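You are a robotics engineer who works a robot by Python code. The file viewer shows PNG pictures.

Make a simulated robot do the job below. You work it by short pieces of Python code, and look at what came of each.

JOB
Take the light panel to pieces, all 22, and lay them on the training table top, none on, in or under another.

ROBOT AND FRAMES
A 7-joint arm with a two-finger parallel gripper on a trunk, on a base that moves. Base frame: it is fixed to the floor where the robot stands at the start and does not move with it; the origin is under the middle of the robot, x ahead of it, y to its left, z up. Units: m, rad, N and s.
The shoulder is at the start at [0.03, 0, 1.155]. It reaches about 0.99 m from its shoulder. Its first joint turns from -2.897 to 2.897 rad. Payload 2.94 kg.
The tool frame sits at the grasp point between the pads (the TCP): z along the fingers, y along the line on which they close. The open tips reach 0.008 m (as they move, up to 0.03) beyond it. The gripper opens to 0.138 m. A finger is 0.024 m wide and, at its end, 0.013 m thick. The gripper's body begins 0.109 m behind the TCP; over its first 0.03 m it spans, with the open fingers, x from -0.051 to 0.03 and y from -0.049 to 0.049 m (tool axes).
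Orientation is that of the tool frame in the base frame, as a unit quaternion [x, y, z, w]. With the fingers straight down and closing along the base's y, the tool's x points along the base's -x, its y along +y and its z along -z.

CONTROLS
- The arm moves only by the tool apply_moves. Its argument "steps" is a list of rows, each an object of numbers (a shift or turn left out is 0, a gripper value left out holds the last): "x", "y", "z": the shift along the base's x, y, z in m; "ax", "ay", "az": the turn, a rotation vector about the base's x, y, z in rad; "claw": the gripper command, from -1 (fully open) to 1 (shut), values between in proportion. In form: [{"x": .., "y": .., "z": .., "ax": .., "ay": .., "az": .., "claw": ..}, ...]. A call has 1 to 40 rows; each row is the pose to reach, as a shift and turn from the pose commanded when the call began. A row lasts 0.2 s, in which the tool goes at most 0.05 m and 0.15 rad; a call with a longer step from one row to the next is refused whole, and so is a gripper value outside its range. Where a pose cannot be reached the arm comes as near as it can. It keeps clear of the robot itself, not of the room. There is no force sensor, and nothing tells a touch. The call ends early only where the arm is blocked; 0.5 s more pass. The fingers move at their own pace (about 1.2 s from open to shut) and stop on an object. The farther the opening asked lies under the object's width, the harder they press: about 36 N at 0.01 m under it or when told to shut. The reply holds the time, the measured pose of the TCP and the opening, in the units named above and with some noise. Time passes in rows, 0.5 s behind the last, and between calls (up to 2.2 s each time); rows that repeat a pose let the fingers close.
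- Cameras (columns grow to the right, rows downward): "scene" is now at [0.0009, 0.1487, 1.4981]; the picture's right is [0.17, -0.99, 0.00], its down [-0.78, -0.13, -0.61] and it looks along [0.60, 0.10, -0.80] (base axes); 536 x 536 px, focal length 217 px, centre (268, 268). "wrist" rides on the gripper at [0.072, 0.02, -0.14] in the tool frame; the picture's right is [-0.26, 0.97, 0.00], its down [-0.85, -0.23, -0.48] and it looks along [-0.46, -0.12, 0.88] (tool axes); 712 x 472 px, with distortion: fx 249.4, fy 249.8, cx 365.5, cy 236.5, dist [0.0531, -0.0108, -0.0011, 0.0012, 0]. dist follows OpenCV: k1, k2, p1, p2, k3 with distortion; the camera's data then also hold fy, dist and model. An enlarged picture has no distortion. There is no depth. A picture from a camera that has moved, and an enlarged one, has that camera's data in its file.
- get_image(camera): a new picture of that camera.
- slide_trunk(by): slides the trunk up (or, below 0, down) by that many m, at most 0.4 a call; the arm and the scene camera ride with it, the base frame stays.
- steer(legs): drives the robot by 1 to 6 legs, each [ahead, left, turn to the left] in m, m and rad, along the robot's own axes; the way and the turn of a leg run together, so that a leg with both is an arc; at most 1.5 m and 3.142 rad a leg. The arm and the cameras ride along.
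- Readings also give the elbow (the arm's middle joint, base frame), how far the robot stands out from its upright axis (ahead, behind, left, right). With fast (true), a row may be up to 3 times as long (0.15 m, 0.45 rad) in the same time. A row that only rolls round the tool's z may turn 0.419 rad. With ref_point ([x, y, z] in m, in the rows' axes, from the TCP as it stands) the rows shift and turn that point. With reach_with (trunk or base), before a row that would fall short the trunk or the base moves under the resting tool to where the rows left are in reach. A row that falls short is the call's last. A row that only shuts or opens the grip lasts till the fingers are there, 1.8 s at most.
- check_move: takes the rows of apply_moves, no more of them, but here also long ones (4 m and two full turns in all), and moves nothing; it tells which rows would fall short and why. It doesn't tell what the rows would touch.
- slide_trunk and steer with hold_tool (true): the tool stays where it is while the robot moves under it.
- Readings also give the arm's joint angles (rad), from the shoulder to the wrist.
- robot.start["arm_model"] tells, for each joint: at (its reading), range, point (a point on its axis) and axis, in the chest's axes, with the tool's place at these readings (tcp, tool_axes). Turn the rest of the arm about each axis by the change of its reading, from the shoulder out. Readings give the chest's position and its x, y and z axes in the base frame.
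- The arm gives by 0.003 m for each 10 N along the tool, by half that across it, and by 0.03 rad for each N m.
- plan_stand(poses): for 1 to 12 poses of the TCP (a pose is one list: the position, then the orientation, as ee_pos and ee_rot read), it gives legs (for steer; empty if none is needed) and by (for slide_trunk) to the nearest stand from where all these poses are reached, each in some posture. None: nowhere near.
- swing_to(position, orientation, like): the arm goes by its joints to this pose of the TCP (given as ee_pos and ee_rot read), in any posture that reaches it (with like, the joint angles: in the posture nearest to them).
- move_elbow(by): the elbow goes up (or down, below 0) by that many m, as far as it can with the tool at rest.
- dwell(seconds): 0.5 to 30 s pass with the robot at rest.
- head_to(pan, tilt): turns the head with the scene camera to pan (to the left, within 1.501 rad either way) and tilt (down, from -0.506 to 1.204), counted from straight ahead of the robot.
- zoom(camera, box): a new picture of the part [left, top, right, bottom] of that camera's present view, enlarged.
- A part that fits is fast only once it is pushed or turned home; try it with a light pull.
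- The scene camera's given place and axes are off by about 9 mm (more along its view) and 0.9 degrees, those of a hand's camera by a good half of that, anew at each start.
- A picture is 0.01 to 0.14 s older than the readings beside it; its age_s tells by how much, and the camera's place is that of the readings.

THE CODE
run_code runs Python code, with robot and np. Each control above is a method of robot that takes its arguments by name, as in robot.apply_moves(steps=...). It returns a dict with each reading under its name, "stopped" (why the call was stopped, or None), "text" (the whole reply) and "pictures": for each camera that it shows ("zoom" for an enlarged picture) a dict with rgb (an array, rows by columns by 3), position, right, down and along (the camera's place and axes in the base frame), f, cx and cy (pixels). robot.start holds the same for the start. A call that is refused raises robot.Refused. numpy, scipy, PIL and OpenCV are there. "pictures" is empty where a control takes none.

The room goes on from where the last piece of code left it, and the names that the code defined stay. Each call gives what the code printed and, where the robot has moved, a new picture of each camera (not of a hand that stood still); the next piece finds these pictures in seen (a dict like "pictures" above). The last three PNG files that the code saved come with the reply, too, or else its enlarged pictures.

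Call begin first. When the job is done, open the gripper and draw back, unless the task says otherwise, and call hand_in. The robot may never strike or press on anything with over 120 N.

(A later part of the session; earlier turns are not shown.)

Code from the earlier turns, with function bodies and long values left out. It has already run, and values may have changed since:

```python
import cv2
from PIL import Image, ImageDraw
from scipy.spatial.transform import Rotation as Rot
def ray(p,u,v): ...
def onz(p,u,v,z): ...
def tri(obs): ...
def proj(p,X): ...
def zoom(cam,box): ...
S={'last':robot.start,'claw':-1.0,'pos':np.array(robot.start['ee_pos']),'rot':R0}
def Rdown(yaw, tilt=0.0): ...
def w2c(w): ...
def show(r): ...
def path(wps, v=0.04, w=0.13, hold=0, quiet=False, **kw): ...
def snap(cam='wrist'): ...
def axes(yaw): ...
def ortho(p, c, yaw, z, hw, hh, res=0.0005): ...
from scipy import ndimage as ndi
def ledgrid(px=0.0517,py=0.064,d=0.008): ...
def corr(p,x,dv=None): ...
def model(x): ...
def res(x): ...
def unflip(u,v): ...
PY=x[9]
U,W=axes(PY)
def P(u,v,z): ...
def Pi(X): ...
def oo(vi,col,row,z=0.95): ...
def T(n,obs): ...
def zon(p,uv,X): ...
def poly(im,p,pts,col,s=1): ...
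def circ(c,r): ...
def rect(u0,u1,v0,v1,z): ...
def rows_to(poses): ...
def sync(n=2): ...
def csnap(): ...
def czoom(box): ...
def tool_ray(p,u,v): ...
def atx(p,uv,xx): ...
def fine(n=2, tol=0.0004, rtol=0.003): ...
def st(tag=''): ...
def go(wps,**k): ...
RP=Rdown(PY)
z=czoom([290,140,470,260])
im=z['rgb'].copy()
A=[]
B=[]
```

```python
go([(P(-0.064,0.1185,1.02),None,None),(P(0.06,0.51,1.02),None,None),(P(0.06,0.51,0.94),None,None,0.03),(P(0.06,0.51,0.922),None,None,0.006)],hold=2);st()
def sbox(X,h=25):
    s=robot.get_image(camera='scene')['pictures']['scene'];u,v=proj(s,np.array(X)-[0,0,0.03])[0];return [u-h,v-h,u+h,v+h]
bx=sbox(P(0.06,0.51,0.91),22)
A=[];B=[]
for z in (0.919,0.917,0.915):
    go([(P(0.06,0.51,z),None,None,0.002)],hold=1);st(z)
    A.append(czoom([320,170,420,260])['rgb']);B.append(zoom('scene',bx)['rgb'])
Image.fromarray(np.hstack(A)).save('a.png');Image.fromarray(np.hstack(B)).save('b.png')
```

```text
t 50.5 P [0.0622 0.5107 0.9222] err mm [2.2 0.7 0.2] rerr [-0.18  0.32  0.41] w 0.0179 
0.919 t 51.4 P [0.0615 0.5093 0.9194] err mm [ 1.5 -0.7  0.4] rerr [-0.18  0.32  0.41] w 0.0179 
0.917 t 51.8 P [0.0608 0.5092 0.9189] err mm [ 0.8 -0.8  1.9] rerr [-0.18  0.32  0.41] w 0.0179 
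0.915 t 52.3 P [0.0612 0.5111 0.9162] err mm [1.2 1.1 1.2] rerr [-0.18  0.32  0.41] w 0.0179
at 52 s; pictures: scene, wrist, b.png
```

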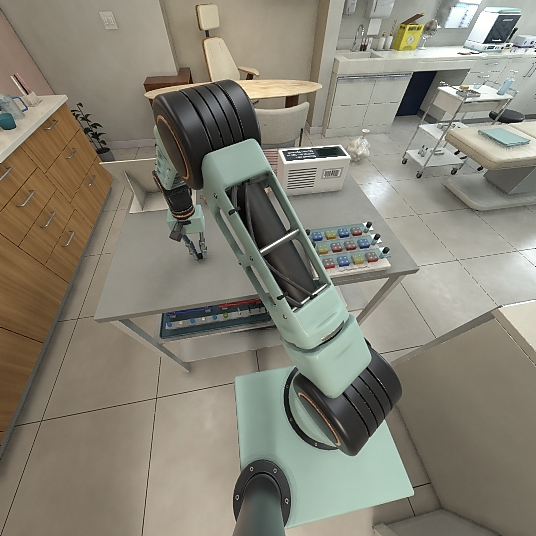

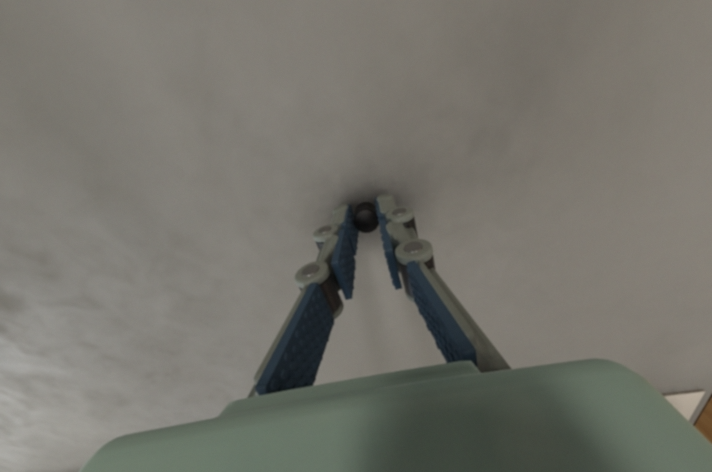

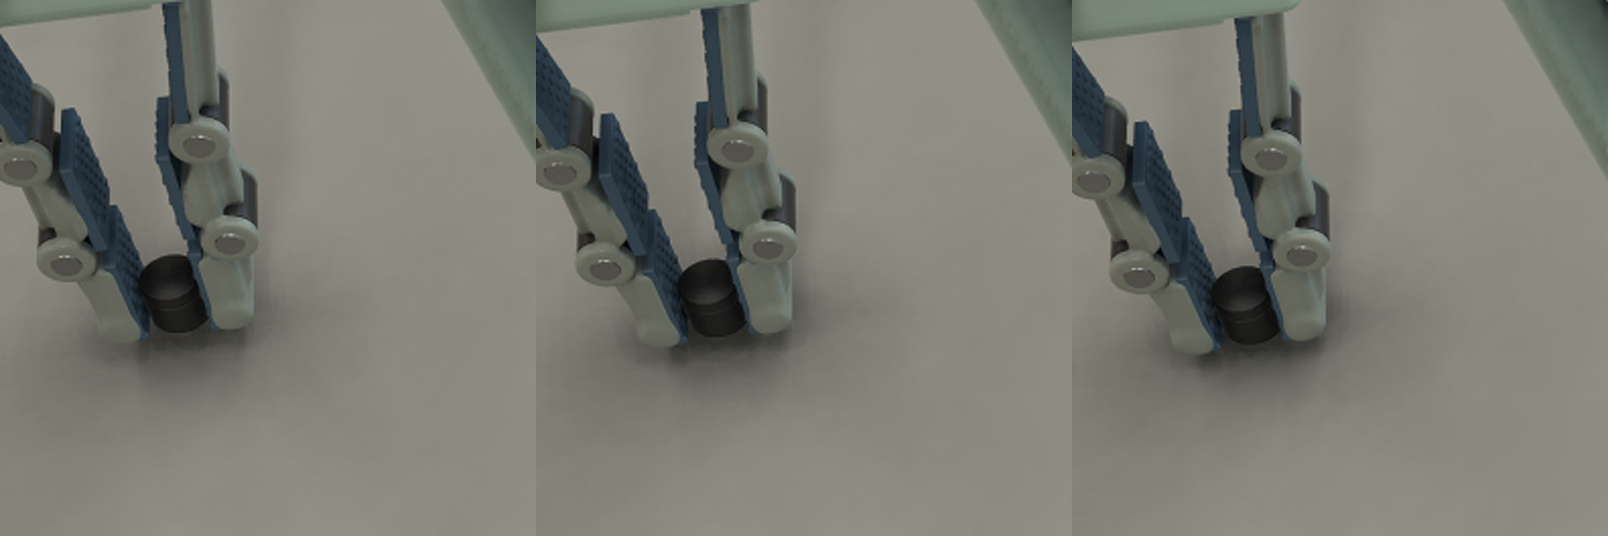

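```python
def blobc(im,th=55):
    g=im.astype('f').max(2);m=ndi.binary_opening(g<th,iterations=6);l,n=ndi.label(m);i=np.argmax(np.bincount(l.ravel())[1:])+1
    return np.round(ndi.center_of_mass(l==i),1)
print([blobc(b[200:380,120:260]) for b in B])
B2=[];A2=[]
for z in (0.914,0.913,0.912):
    go([(P(0.06,0.51,z),None,None,0.002)],hold=2);st(z)
    A2.append(czoom([320,170,420,260])['rgb']);B2.append(zoom('scene',bx)['rgb'])
    print(blobc(B2[-1][200:380,120:260]))
Image.fromarray(np.hstack([A[0],A2[-1]])).save('a.png');Image.fromarray(np.hstack(B2)).save('b.png')
```

```text
[array([96.7, 50.8]), array([105.8,  53.5]), array([112.4,  50.9])]
0.914 t 53.2 P [0.0615 0.5111 0.9145] err mm [1.5 1.1 0.5] rerr [-0.18  0.32  0.41] w 0.0179 
[111.6  53.8]
0.913 t 53.9 P [0.0618 0.5097 0.9138] err mm [ 1.8 -0.3  0.8] rerr [-0.18  0.32  0.41] w 0.0179 
[113.7  54.3]
0.912 t 54.6 P [0.0618 0.5109 0.9124] err mm [1.8 0.9 0.4] rerr [-0.18  0.32  0.41] w 0.0179 
[114.8  54.4]
at 55 s; pictures: scene, wrist, a.png, b.png
```

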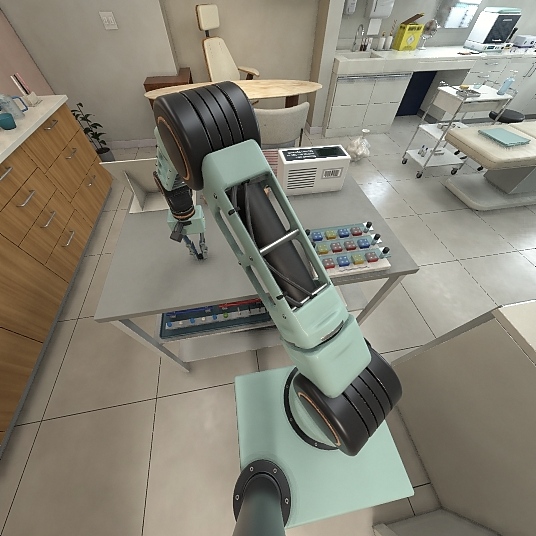

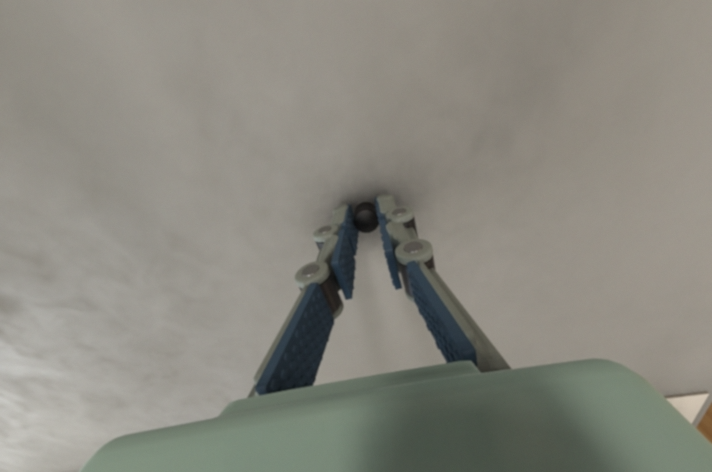

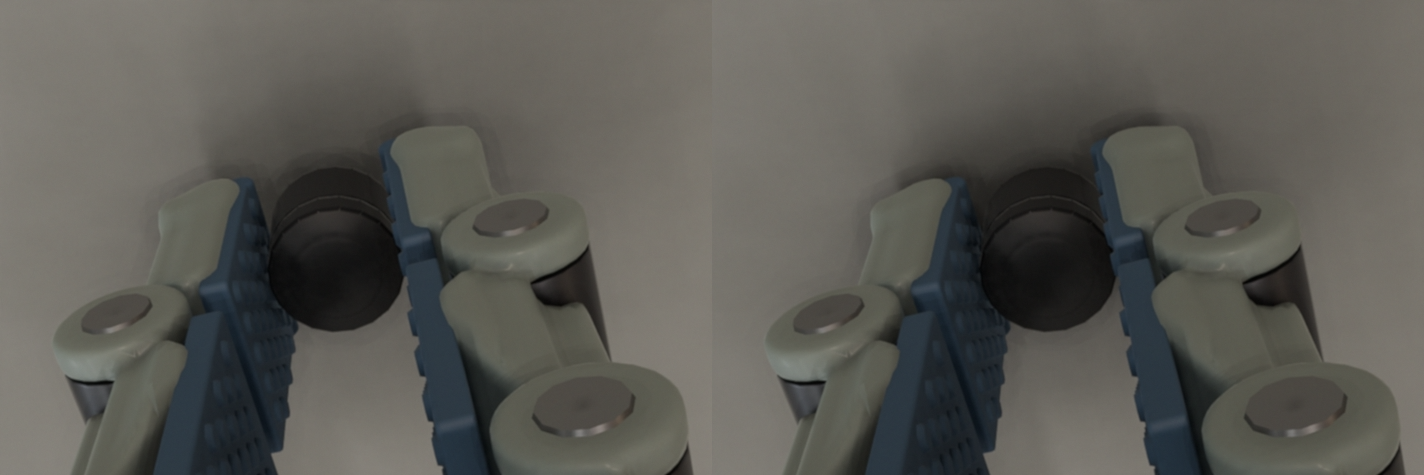

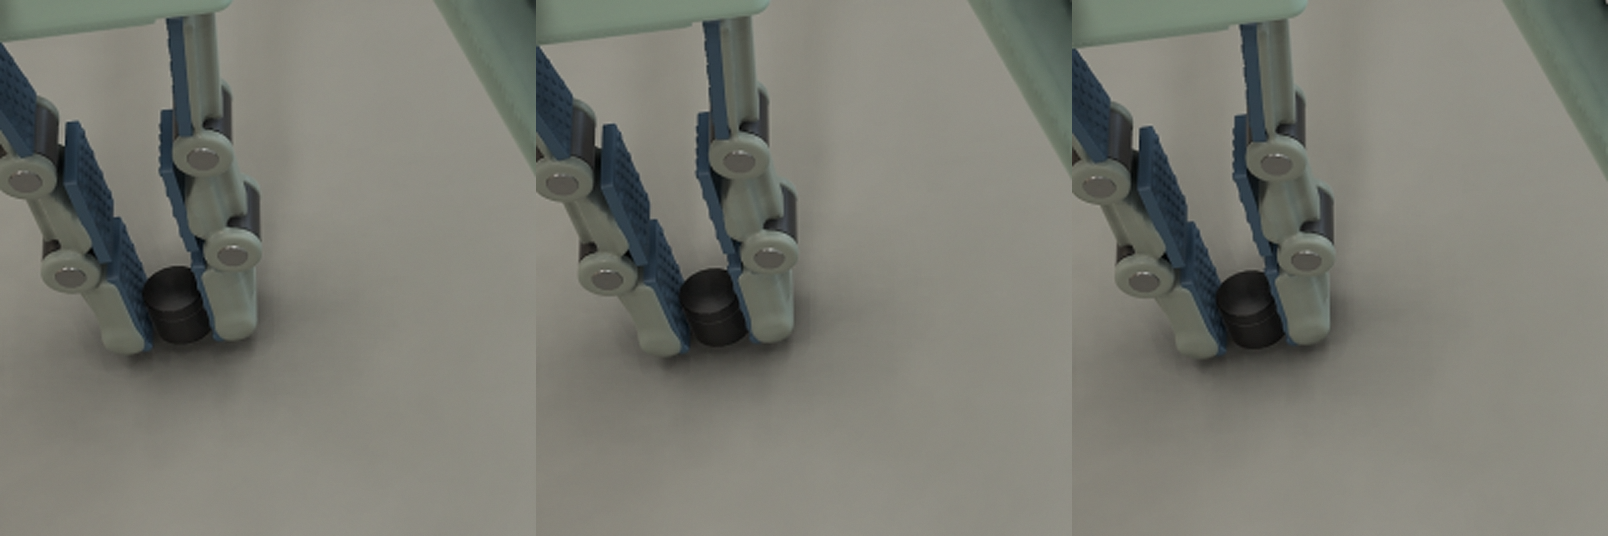

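```python
def track(ref,box,im):
    t=cv2.cvtColor(ref,cv2.COLOR_RGB2GRAY)[box[1]:box[3],box[0]:box[2]];g=cv2.cvtColor(im,cv2.COLOR_RGB2GRAY)
    m=cv2.matchTemplate(g,t,cv2.TM_CCOEFF_NORMED);i,j=np.unravel_index(m.argmax(),m.shape)
    di=0.5*(m[i-1,j]-m[i+1,j])/(m[i-1,j]-2*m[i,j]+m[i+1,j]);dj=0.5*(m[i,j-1]-m[i,j+1])/(m[i,j-1]-2*m[i,j]+m[i,j+1])
    return np.round([j+dj-box[0],i+di-box[1]],2)
tb=(130,225,260,335)
for z,b in zip((0.919,0.917,0.915,0.914,0.913,0.912),B+B2): print(z,track(B2[0],tb,b))
for z in (0.911,0.910):
    go([(P(0.06,0.51,z),None,None,0.002)],hold=2);st(z)
    b=zoom('scene',bx)['rgb'];print(z,track(B2[0],tb,b))
Image.fromarray(b).save('b.png')
```

```text
0.919 [ -3.44 -11.65]
0.917 [-0.72 -7.24]
0.915 [-3.29  0.31]
0.914 [-0. -0.]
0.913 [0.41 2.19]
0.912 [1.54 4.91]
0.911 t 55.3 P [0.0618 0.5109 0.9124] err mm [1.8 0.9 1.4] rerr [-0.18  0.32  0.41] w 0.0179 
0.911 [1.55 4.96]
0.91 t 56.0 P [0.0617 0.5106 0.9104] err mm [1.7 0.6 0.4] rerr [-0.18  0.32  0.41] w 0.0179 
0.91 [2.61 8.01]
at 56 s; pictures: scene, wrist, b.png
```

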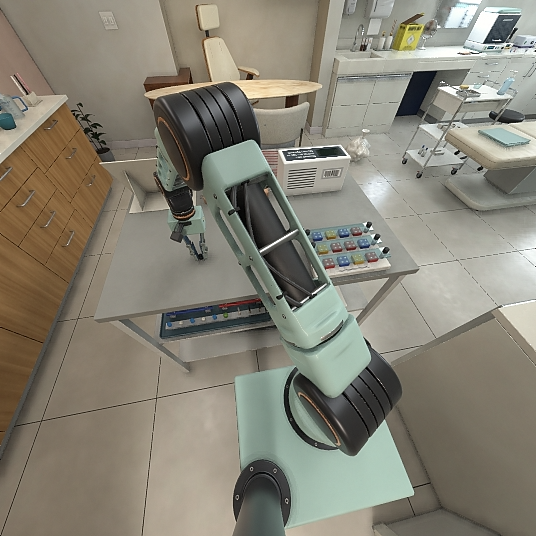

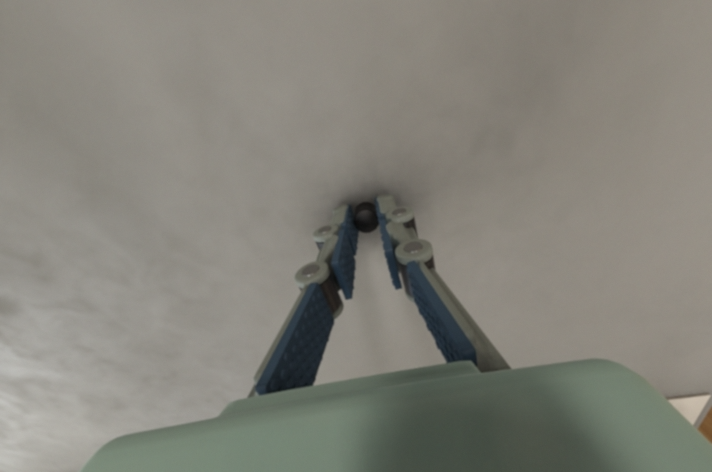

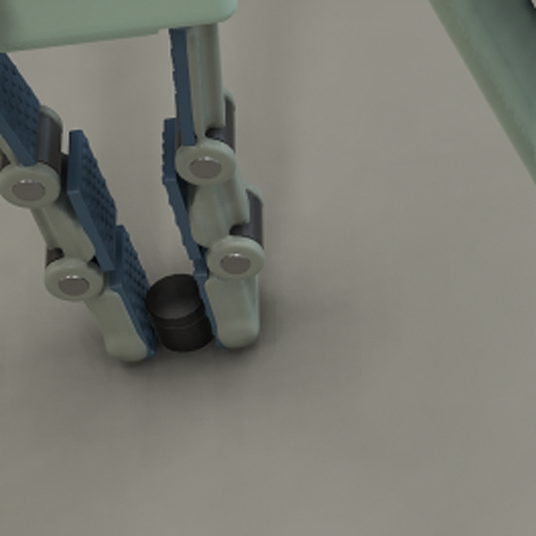

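```python
a1=czoom([320,170,420,260])['rgb']
cb=(290,160,385,335);fb=(390,120,560,280)
print('cap',track(A[0],cb,a1),'finger',track(A[0],fb,a1))
for z in (0.9085,):
    go([(P(0.06,0.51,z),None,None,0.002)],hold=2);st(z)
    b=zoom('scene',bx)['rgb'];print(z,track(B2[0],tb,b))
    a2=czoom([320,170,420,260])['rgb'];print('cap',track(A[0],cb,a2),'finger',track(A[0],fb,a2))
Image.fromarray(b).save('b.png');Image.fromarray(np.hstack([a1,a2])).save('a.png')
```

```text
cap [ 0.03 -0.07] finger [-0.04  0.18]
0.9085 t 56.7 P [0.0613 0.5087 0.9099] err mm [ 1.3 -1.3  1.4] rerr [-0.16  0.2   0.41] w 0.0179 
0.9085 [ 3.5  10.36]
cap [ 0.06 -0.08] finger [-0.05  0.21]
at 57 s; pictures: scene, wrist, b.png, a.png
```

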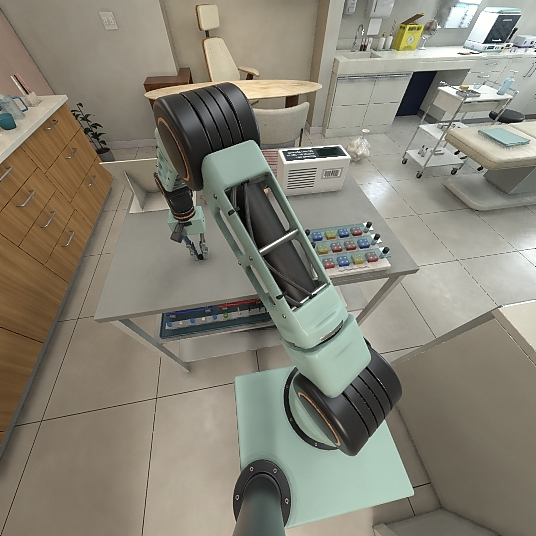

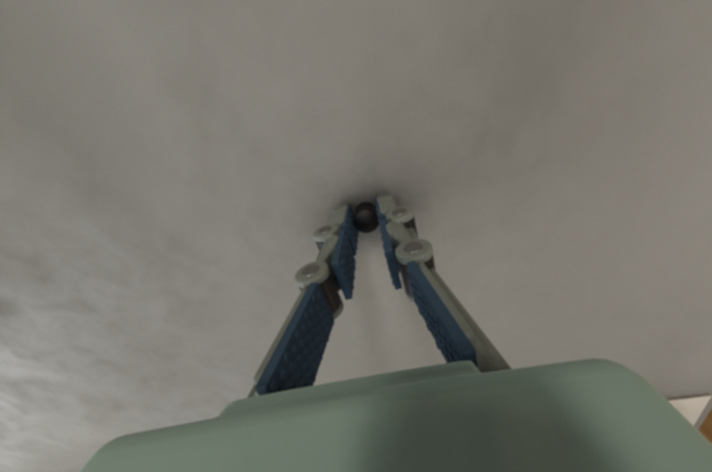

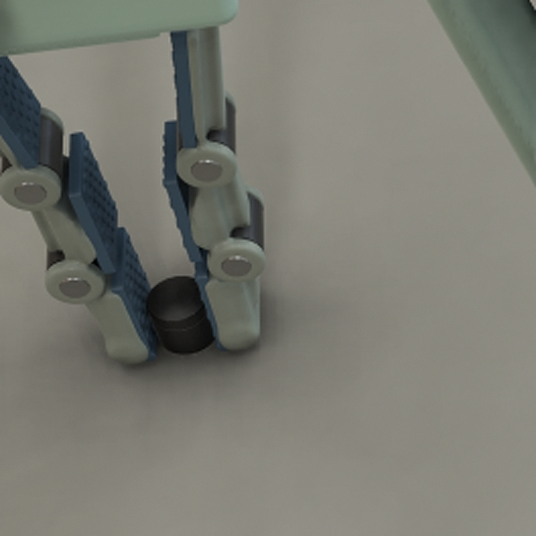

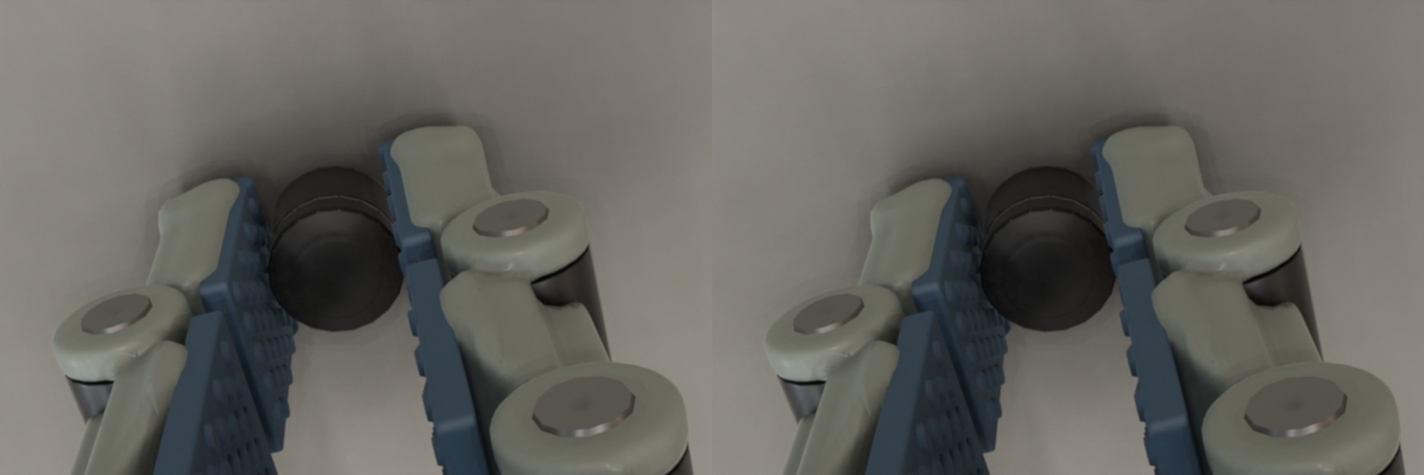

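```python
prev=10.36
for z in (0.907,0.9055,0.904):
    go([(P(0.06,0.51,z),None,None,0.002)],hold=2);st(z)
    b=zoom('scene',bx)['rgb'];t=track(B2[0],tb,b);print(z,t)
    a2=czoom([320,170,420,260])['rgb'];tc=track(A[0],cb,a2);print('cap',tc,'finger',track(A[0],fb,a2))
    if t[1]-prev<1.2 or abs(tc[1])>1: break
    prev=t[1]
Image.fromarray(b).save('b.png');Image.fromarray(np.hstack([a1,a2])).save('a.png')
```

```text
0.907 t 57.4 P [0.0613 0.5087 0.9098] err mm [ 1.3 -1.3  2.8] rerr [-0.06  0.34  0.41] w 0.0179 
0.907 [ 3.4  10.19]
cap [ 0.05 -0.09] finger [-0.06  0.22]
at 57 s; pictures: scene, wrist, b.png, a.png
```

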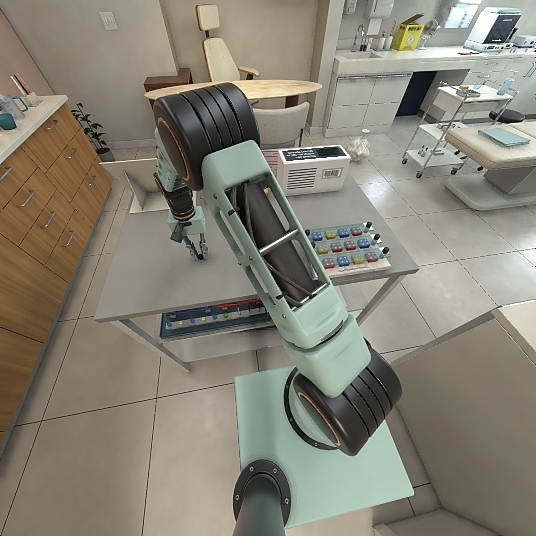

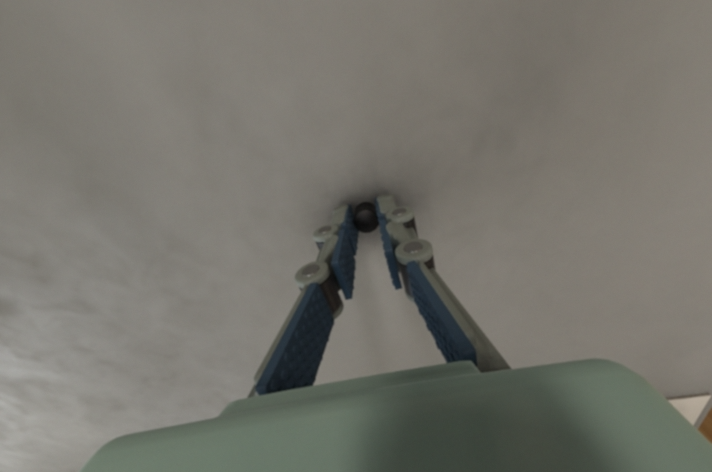

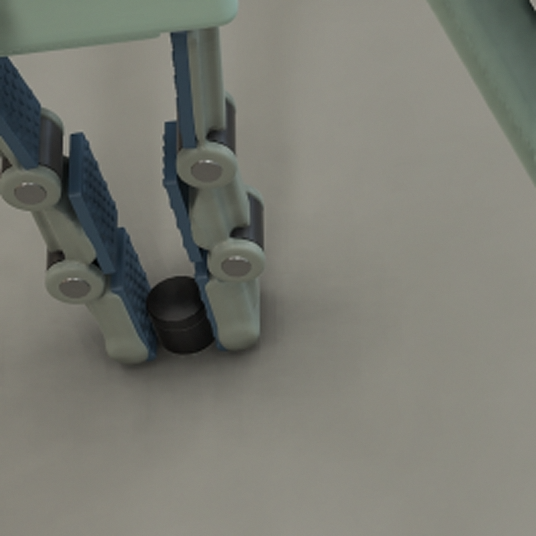

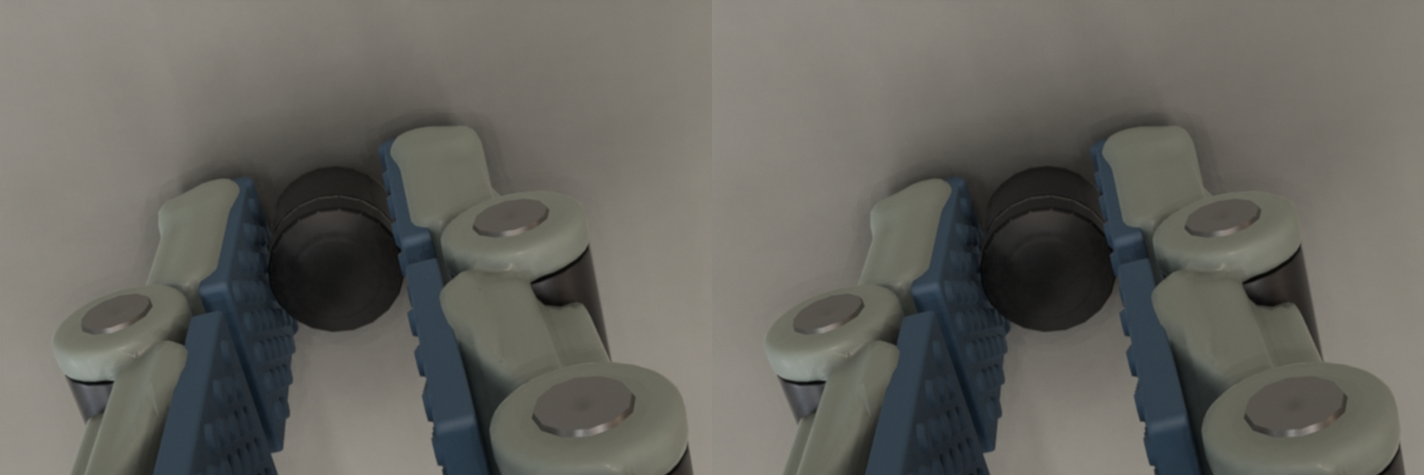

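```python
go([(P(0.06,0.51,0.9095),None,None,0.003)],hold=1);st()
go([(None,None,w2c(0.036))],hold=1);st()
go([(P(0.06,0.51,0.93),None,None,0.008),(P(0.06,0.51,1.0),None,None)],hold=1);st()
Image.fromarray(zoom('scene',bx)['rgb']).save('b.png')
```

```text
t 57.9 P [0.0613 0.5087 0.9099] err mm [ 1.3 -1.3  0.4] rerr [-0.18  0.32  0.41] w 0.0179 
 t 58.7 P [0.0612 0.5087 0.9099] err mm [ 1.2 -1.3  0.4] rerr [-0.18  0.32  0.41] w 0.0361 
 t 60.4 P [0.0623 0.5116 1.0006] err mm [2.3 1.6 0.6] rerr [-0.16  0.2   0.41] w 0.0361
at 60 s; pictures: scene, wrist, b.png
```

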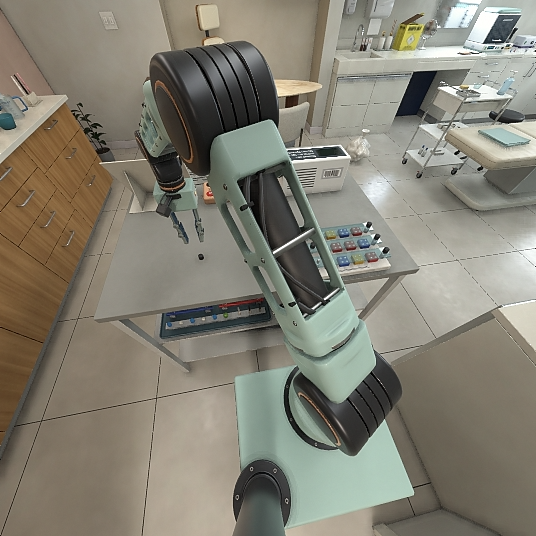

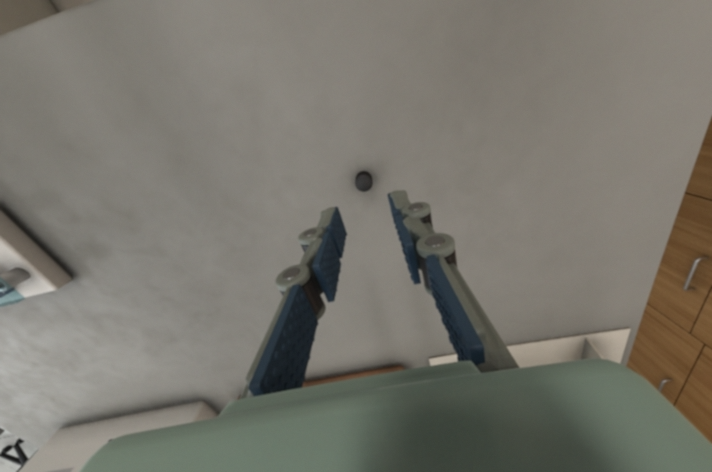

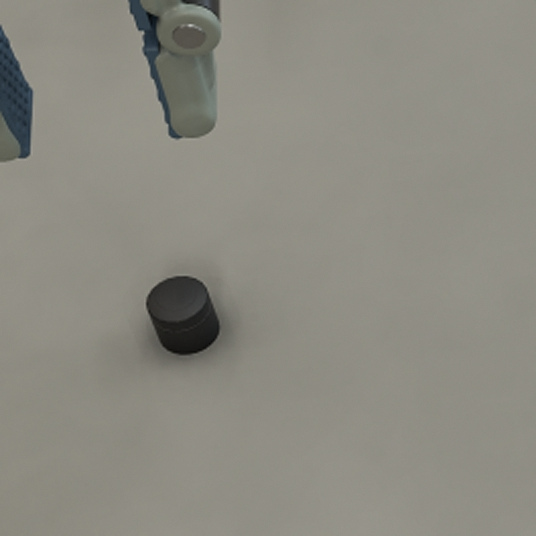

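```python
S['pos']=S['pos']+0.0014*U+np.array([0,0,0.0004])   # take the steady bias into the bookkeeping
ZT=0.880
def mz(): return S['last']['ee_pos'][2]
def mark(z,items):
    im=z['rgb'].copy()
    for pts in items: poly(im,z,pts,(255,0,0))
    return im
def pick_cap(u,v):
    go([(P(*Pi(S['pos'])[:2],1.01),RP,w2c(0.038)),(P(u,v,1.01),RP,None),(P(u,v,0.985),None,None,0.015)],hold=2);st('hover')
    z=czoom([290,140,470,260]);im0=mark(z,[circ(P(u,v,0.947),0.009)])
    e=Pi(S['last']['ee_pos'])-np.array([u,v,0.985])
    uu,vv=u-0.5*e[0],v-0.5*e[1]-0.0003
    go([(P(uu,vv,0.9652),None,None,0.008)],hold=2);st('down')
    go([(None,None,w2c(0.024))]);go([(None,None,w2c(0.013))],hold=2);st('grip')
    S['gz']=mz();assert 0.016<S['last']['gripper_width']<0.020
    go([(S['pos']+[0,0,0.005],None,None,0.0015)],hold=2);st('pull')
    assert mz()-S['gz']>0.0025
    im1=czoom([290,140,470,260])['rgb']
    go([(S['pos']+[0,0,0.007],None,None,0.003)],hold=1);st('pull2')
    z=czoom([290,140,470,260]);im2=mark(z,[rect(u-0.021,u+0.021,-0.1315,0.1315,0.931)])
    return np.hstack([im0,im1,im2])
def place(u,v,drop,wopen,zc=1.01,rot=None):
    zt=S['gz']-drop
    w0=S['last']['gripper_width']
    go([(P(*Pi(S['pos'])[:2],zc),None,None,0.02),(P(u,v,zc),rot,None),(P(u,v,zt+0.02),None,None,0.03),(P(u,v,zt+0.004),None,None,0.008)],hold=2);st('over')
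    assert abs(S['last']['gripper_width']-w0)<0.002
    ez=mz()-S['pos'][2]
    go([(P(u,v,zt-0.0008-0.7*ez),None,None,0.002)],hold=2);st('set %.4f'%zt)
    go([(None,None,w2c(wopen))],hold=1)
    go([(S['pos']+[0,0,0.022],None,None,0.008),(P(u,v,zc),None,None)],hold=1)
    return czoom([290,130,470,250])['rgb']
Image.fromarray(pick_cap(0,0.1185)).save('a.png')
```

```text
hover t 63.4 P [0.0003 0.1192 0.9855] err mm [0.3 0.7 0.5] rerr [-0.06  0.34  0.41] w 0.0374 
down t 64.5 P [-0.0019  0.1197  0.9642] err mm [-1.7  1.8 -1. ] rerr [-0.16  0.2   0.41] w 0.0374 
grip t 66.1 P [-0.0014  0.1192  0.9651] err mm [-1.3  1.3 -0.1] rerr [-0.16  0.2   0.41] w 0.0181 
pull t 67.4 P [-0.0007  0.1199  0.9707] err mm [-0.6  2.   0.5] rerr [-0.16  0.2   0.41] w 0.0181 
pull2 t 68.3 P [-0.0012  0.1183  0.9763] err mm [-1.1  0.5 -0.9] rerr [-0.16  0.2   0.41] w 0.0181
at 68 s; pictures: scene, wrist
```

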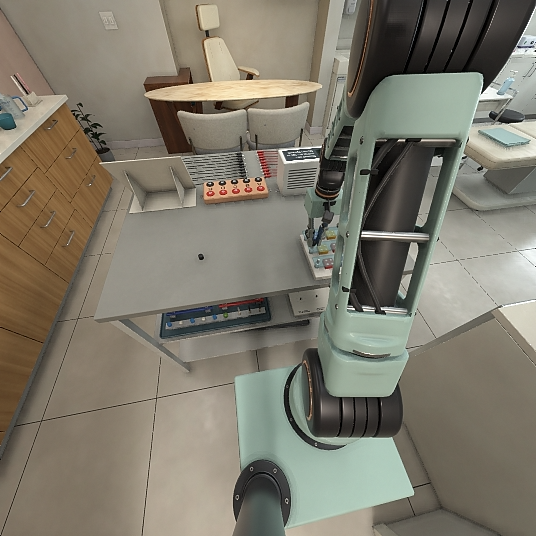

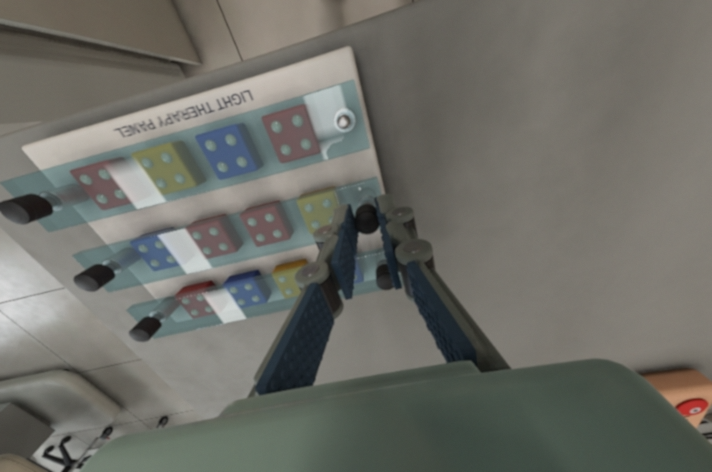

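```python
def save(ims,name='a.png',cols=2):
    ims=list(ims)
    while len(ims)%cols: ims.append(np.zeros_like(ims[0]))
    im=Image.fromarray(np.vstack([np.hstack(ims[i:i+cols]) for i in range(0,len(ims),cols)]))
    im.thumbnail((1600,1600),Image.LANCZOS);im.save(name)
save([np.array(Image.open('a.png'))],'b.png',1)
```

```text
at 68 s; pictures: b.png
```

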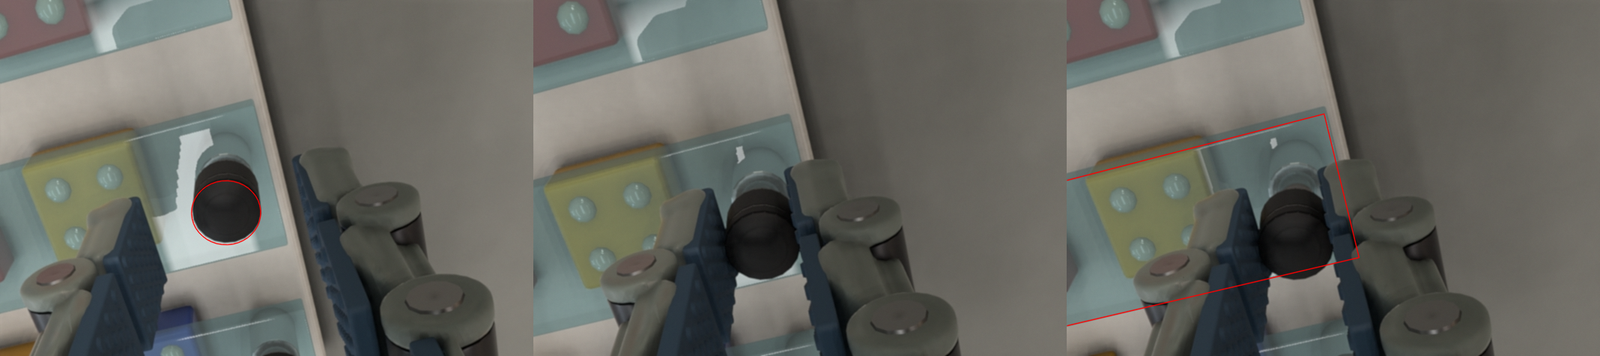

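```python
def clear(dz=0.012): go([(S['pos']+[0,0,dz],None,None,0.005)])
clear();im=place(0.06,0.45,0.053,0.036)
save([im],'b.png',1)
save([pick_cap(0.064,0.1185)],'a.png',1)
```

```text
over t 73.1 P [0.0599 0.4498 0.9159] err mm [-0.1 -0.2 -0.2] rerr [-0.06  0.34  0.41] w 0.0181 
set 0.9121 t 74.1 P [0.0597 0.449  0.9131] err mm [-0.3 -1.   1.7] rerr [-0.06  0.34  0.41] w 0.0181 
hover t 79.4 P [0.0634 0.1181 0.9859] err mm [-0.6 -0.4  0.9] rerr [-0.06  0.34  0.41] w 0.0377 
down t 80.5 P [0.0634 0.1193 0.9652] err mm [-0.9  0.9  0. ] rerr [-0.06  0.34  0.41] w 0.0377 
grip t 82.2 P [0.0637 0.1205 0.9643] err mm [-0.6  2.1 -0.9] rerr [0.18 0.27 0.41] w 0.0179 
pull t 83.5 P [0.0638 0.1194 0.9704] err mm [-0.5  1.   0.2] rerr [-0.06  0.34  0.41] w 0.0179 
pull2 t 84.4 P [0.0645 0.1187 0.9768] err mm [ 0.2  0.3 -0.4] rerr [-0.06  0.34  0.41] w 0.0179
at 84 s; pictures: scene, wrist, b.png, a.png
```

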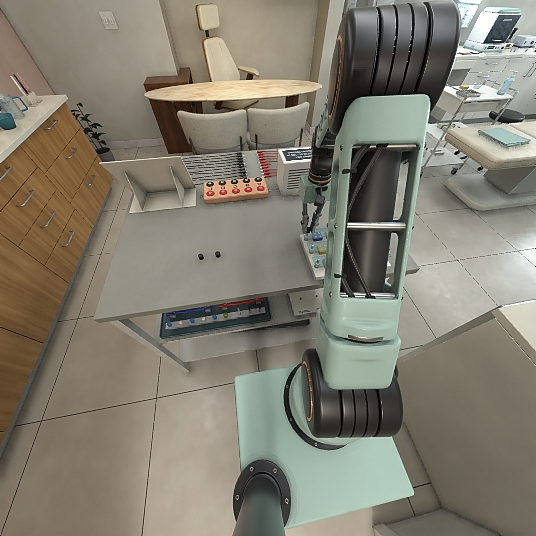

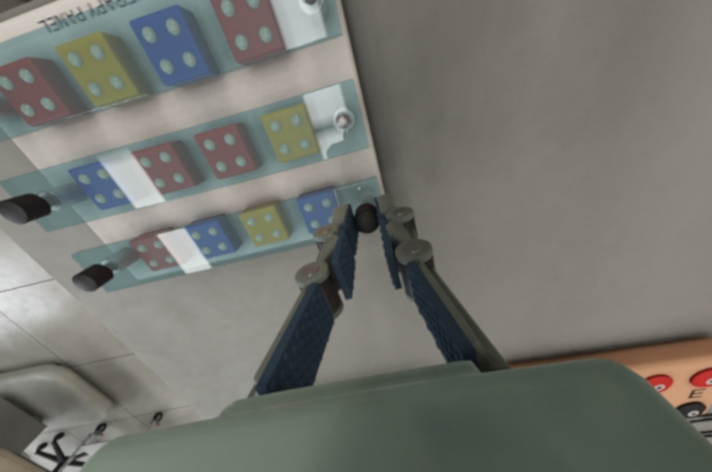

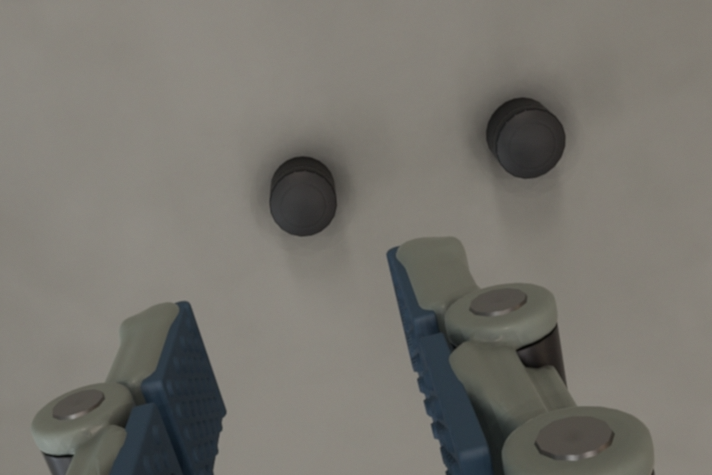

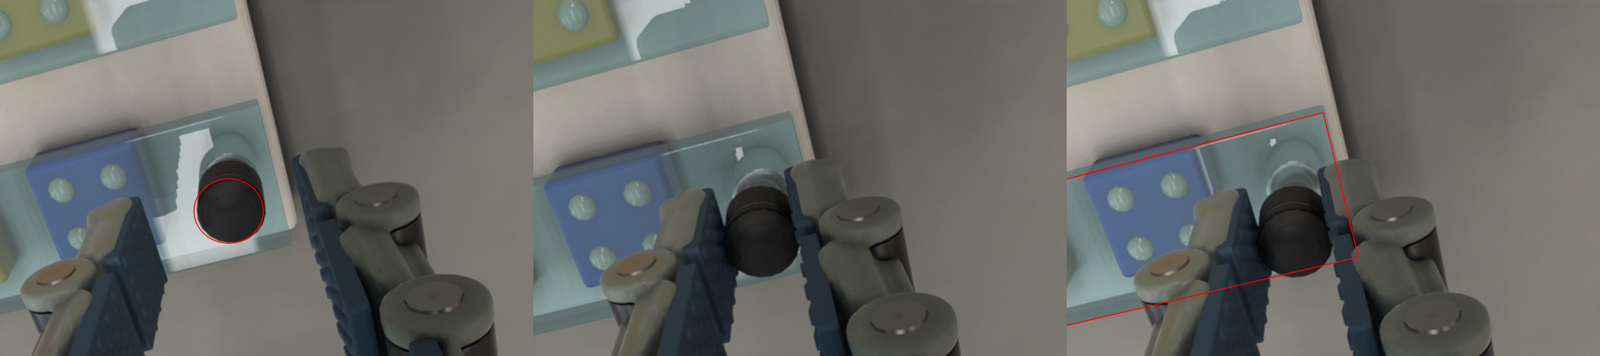

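```python
clear();im=place(0.06,0.39,0.053,0.036)
save([im],'b.png',1)
save([pick_cap(-0.064,-0.1183)],'a.png',1)
```

```text
over t 88.7 P [0.0596 0.3912 0.9161] err mm [-0.4  1.2  0.8] rerr [-0.04  0.23  0.55] w 0.0179 
set 0.9113 t 89.8 P [0.0588 0.3898 0.9119] err mm [-1.2 -0.2  2. ] rerr [0.07 0.25 0.3 ] w 0.0179 
hover t 96.4 P [-0.0634 -0.1172  0.9851] err mm [0.6 1.1 0.1] rerr [0.07 0.25 0.3 ] w 0.0381 
down t 97.4 P [-0.0635 -0.118   0.9654] err mm [0.8 1.1 0.2] rerr [0.07 0.25 0.3 ] w 0.0381 
grip t 99.0 P [-0.0645 -0.1194  0.9651] err mm [-0.2 -0.2 -0.1] rerr [-0.04  0.23  0.3 ] w 0.0182 
pull t 100.7 P [-0.0646 -0.1198  0.9704] err mm [-0.3 -0.6  0.2] rerr [0.09 0.13 0.3 ] w 0.0182 
pull2 t 101.7 P [-0.0651 -0.1188  0.977 ] err mm [-0.8  0.3 -0.2] rerr [0.18 0.27 0.3 ] w 0.0182
at 102 s; pictures: scene, wrist, b.png, a.png
```

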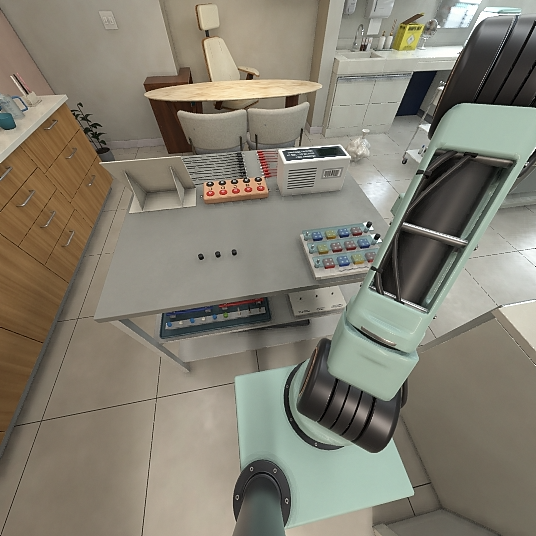

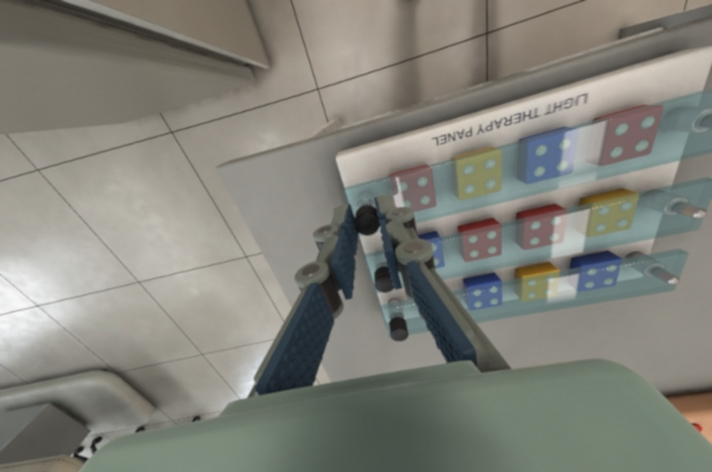

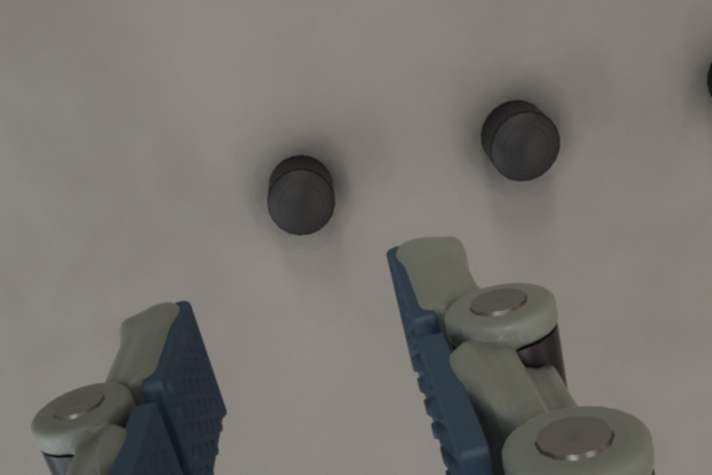

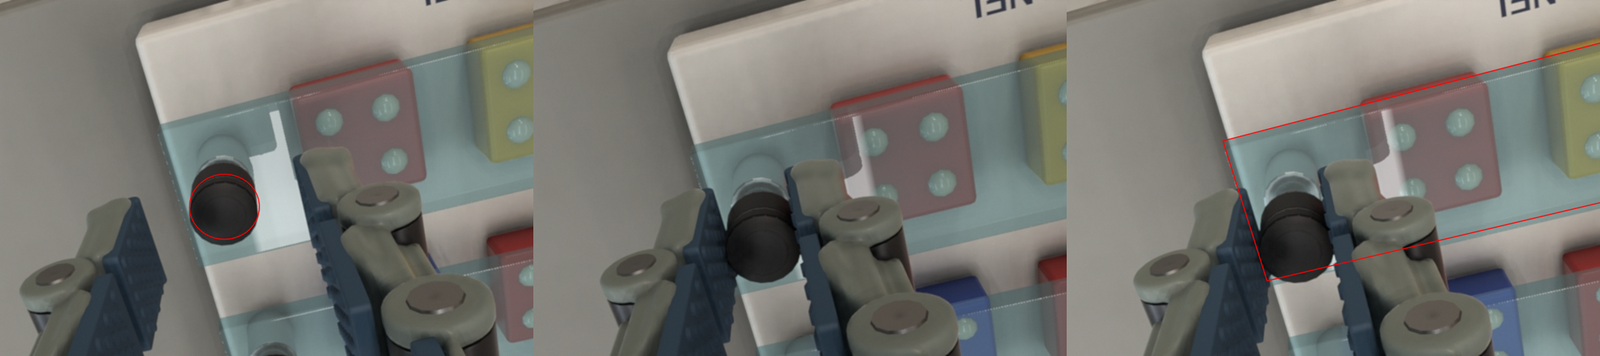

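```python
clear();im=place(0.06,0.33,0.0528,0.036)
save([im],'b.png',1)
save([pick_cap(0.0012,-0.1183)],'a.png',1)
```

```text
over t 107.1 P [0.0594 0.3321 0.9149] err mm [-0.6  2.1 -1.4] rerr [0.07 0.25 0.3 ] w 0.0182 
set 0.9123 t 108.0 P [0.0585 0.3325 0.912 ] err mm [-1.5  2.5 -0.5] rerr [0.07 0.25 0.3 ] w 0.0182 
hover t 113.9 P [-0.0018 -0.1187  0.9839] err mm [-3.  -0.4 -1.1] rerr [-0.02  0.11  0.55] w 0.0378 
down t 115.0 P [ 0.0007 -0.1174  0.9649] err mm [-2.   1.  -0.3] rerr [-0.02  0.11  0.55] w 0.0378 
grip t 116.6 P [ 0.0019 -0.1189  0.9668] err mm [-0.8 -0.5  1.6] rerr [-0.02  0.11  0.55] w 0.0181 
pull t 117.9 P [ 0.002  -0.1189  0.9668] err mm [-0.7 -0.5 -3.4] rerr [-0.04  0.23  0.41] w 0.0181 
Traceback (most recent call last):
  File "code32", line 4, in <module>
    save([pick_cap(0.0012,-0.1183)],'a.png',1)
          ~~~~~~~~^^^^^^^^^^^^^^^^
  File "code28", line 18, in pick_cap
    assert mz()-S['gz']>0.0025
           ^^^^^^^^^^^^^^^^^^^
AssertionError
at 118 s; pictures: scene, wrist, b.png
```

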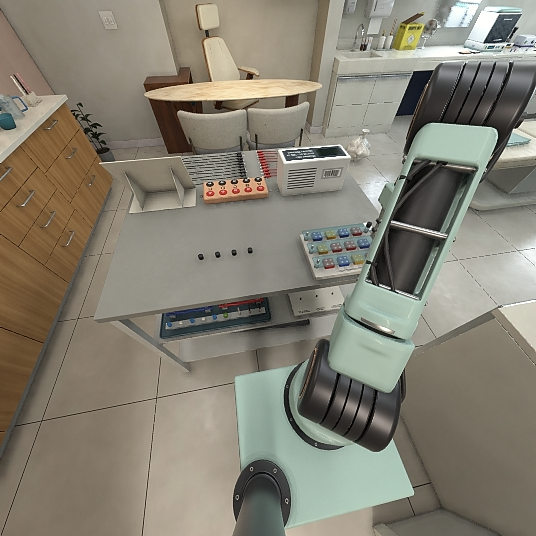

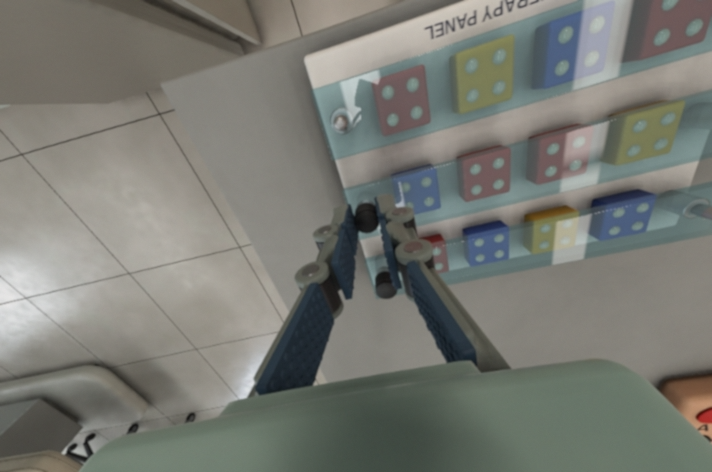

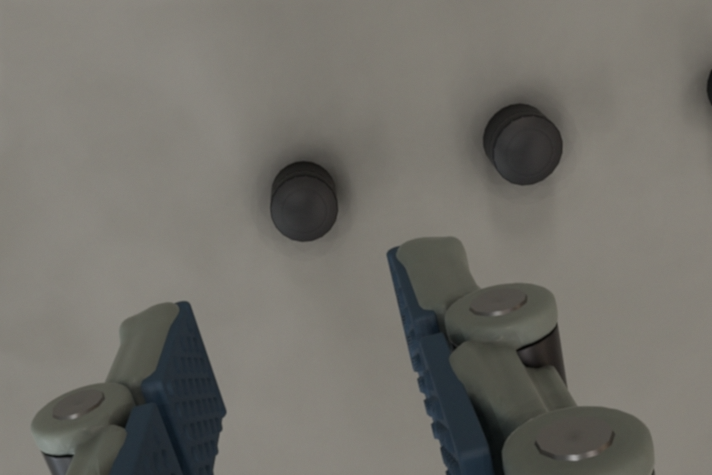

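```python
sb=[345,215,405,275]
i0=mark(czoom([290,140,470,260]),[rect(-0.021,0.021,-0.1315,0.1315,0.931)]);s0=zoom('scene',[295,215,375,295])['rgb']
go([(S['pos']+[0,0,0.002],None,None,0.001)],hold=2);st('pull')
i1=mark(czoom([290,140,470,260]),[rect(-0.021,0.021,-0.1315,0.1315,0.931)]);s1=zoom('scene',[295,215,375,295])['rgb']
save([i0,i1]);save([s0,s1],'b.png');print(track(s0,(150,250,330,400),s1))
```

```text
pull t 118.8 P [ 0.0027 -0.1175  0.9716] err mm [-0.1  0.9 -0.6] rerr [0.07 0.25 0.41] w 0.0181 
[ 0.4  -0.19]
at 119 s; pictures: scene, wrist, a.png, b.png
```

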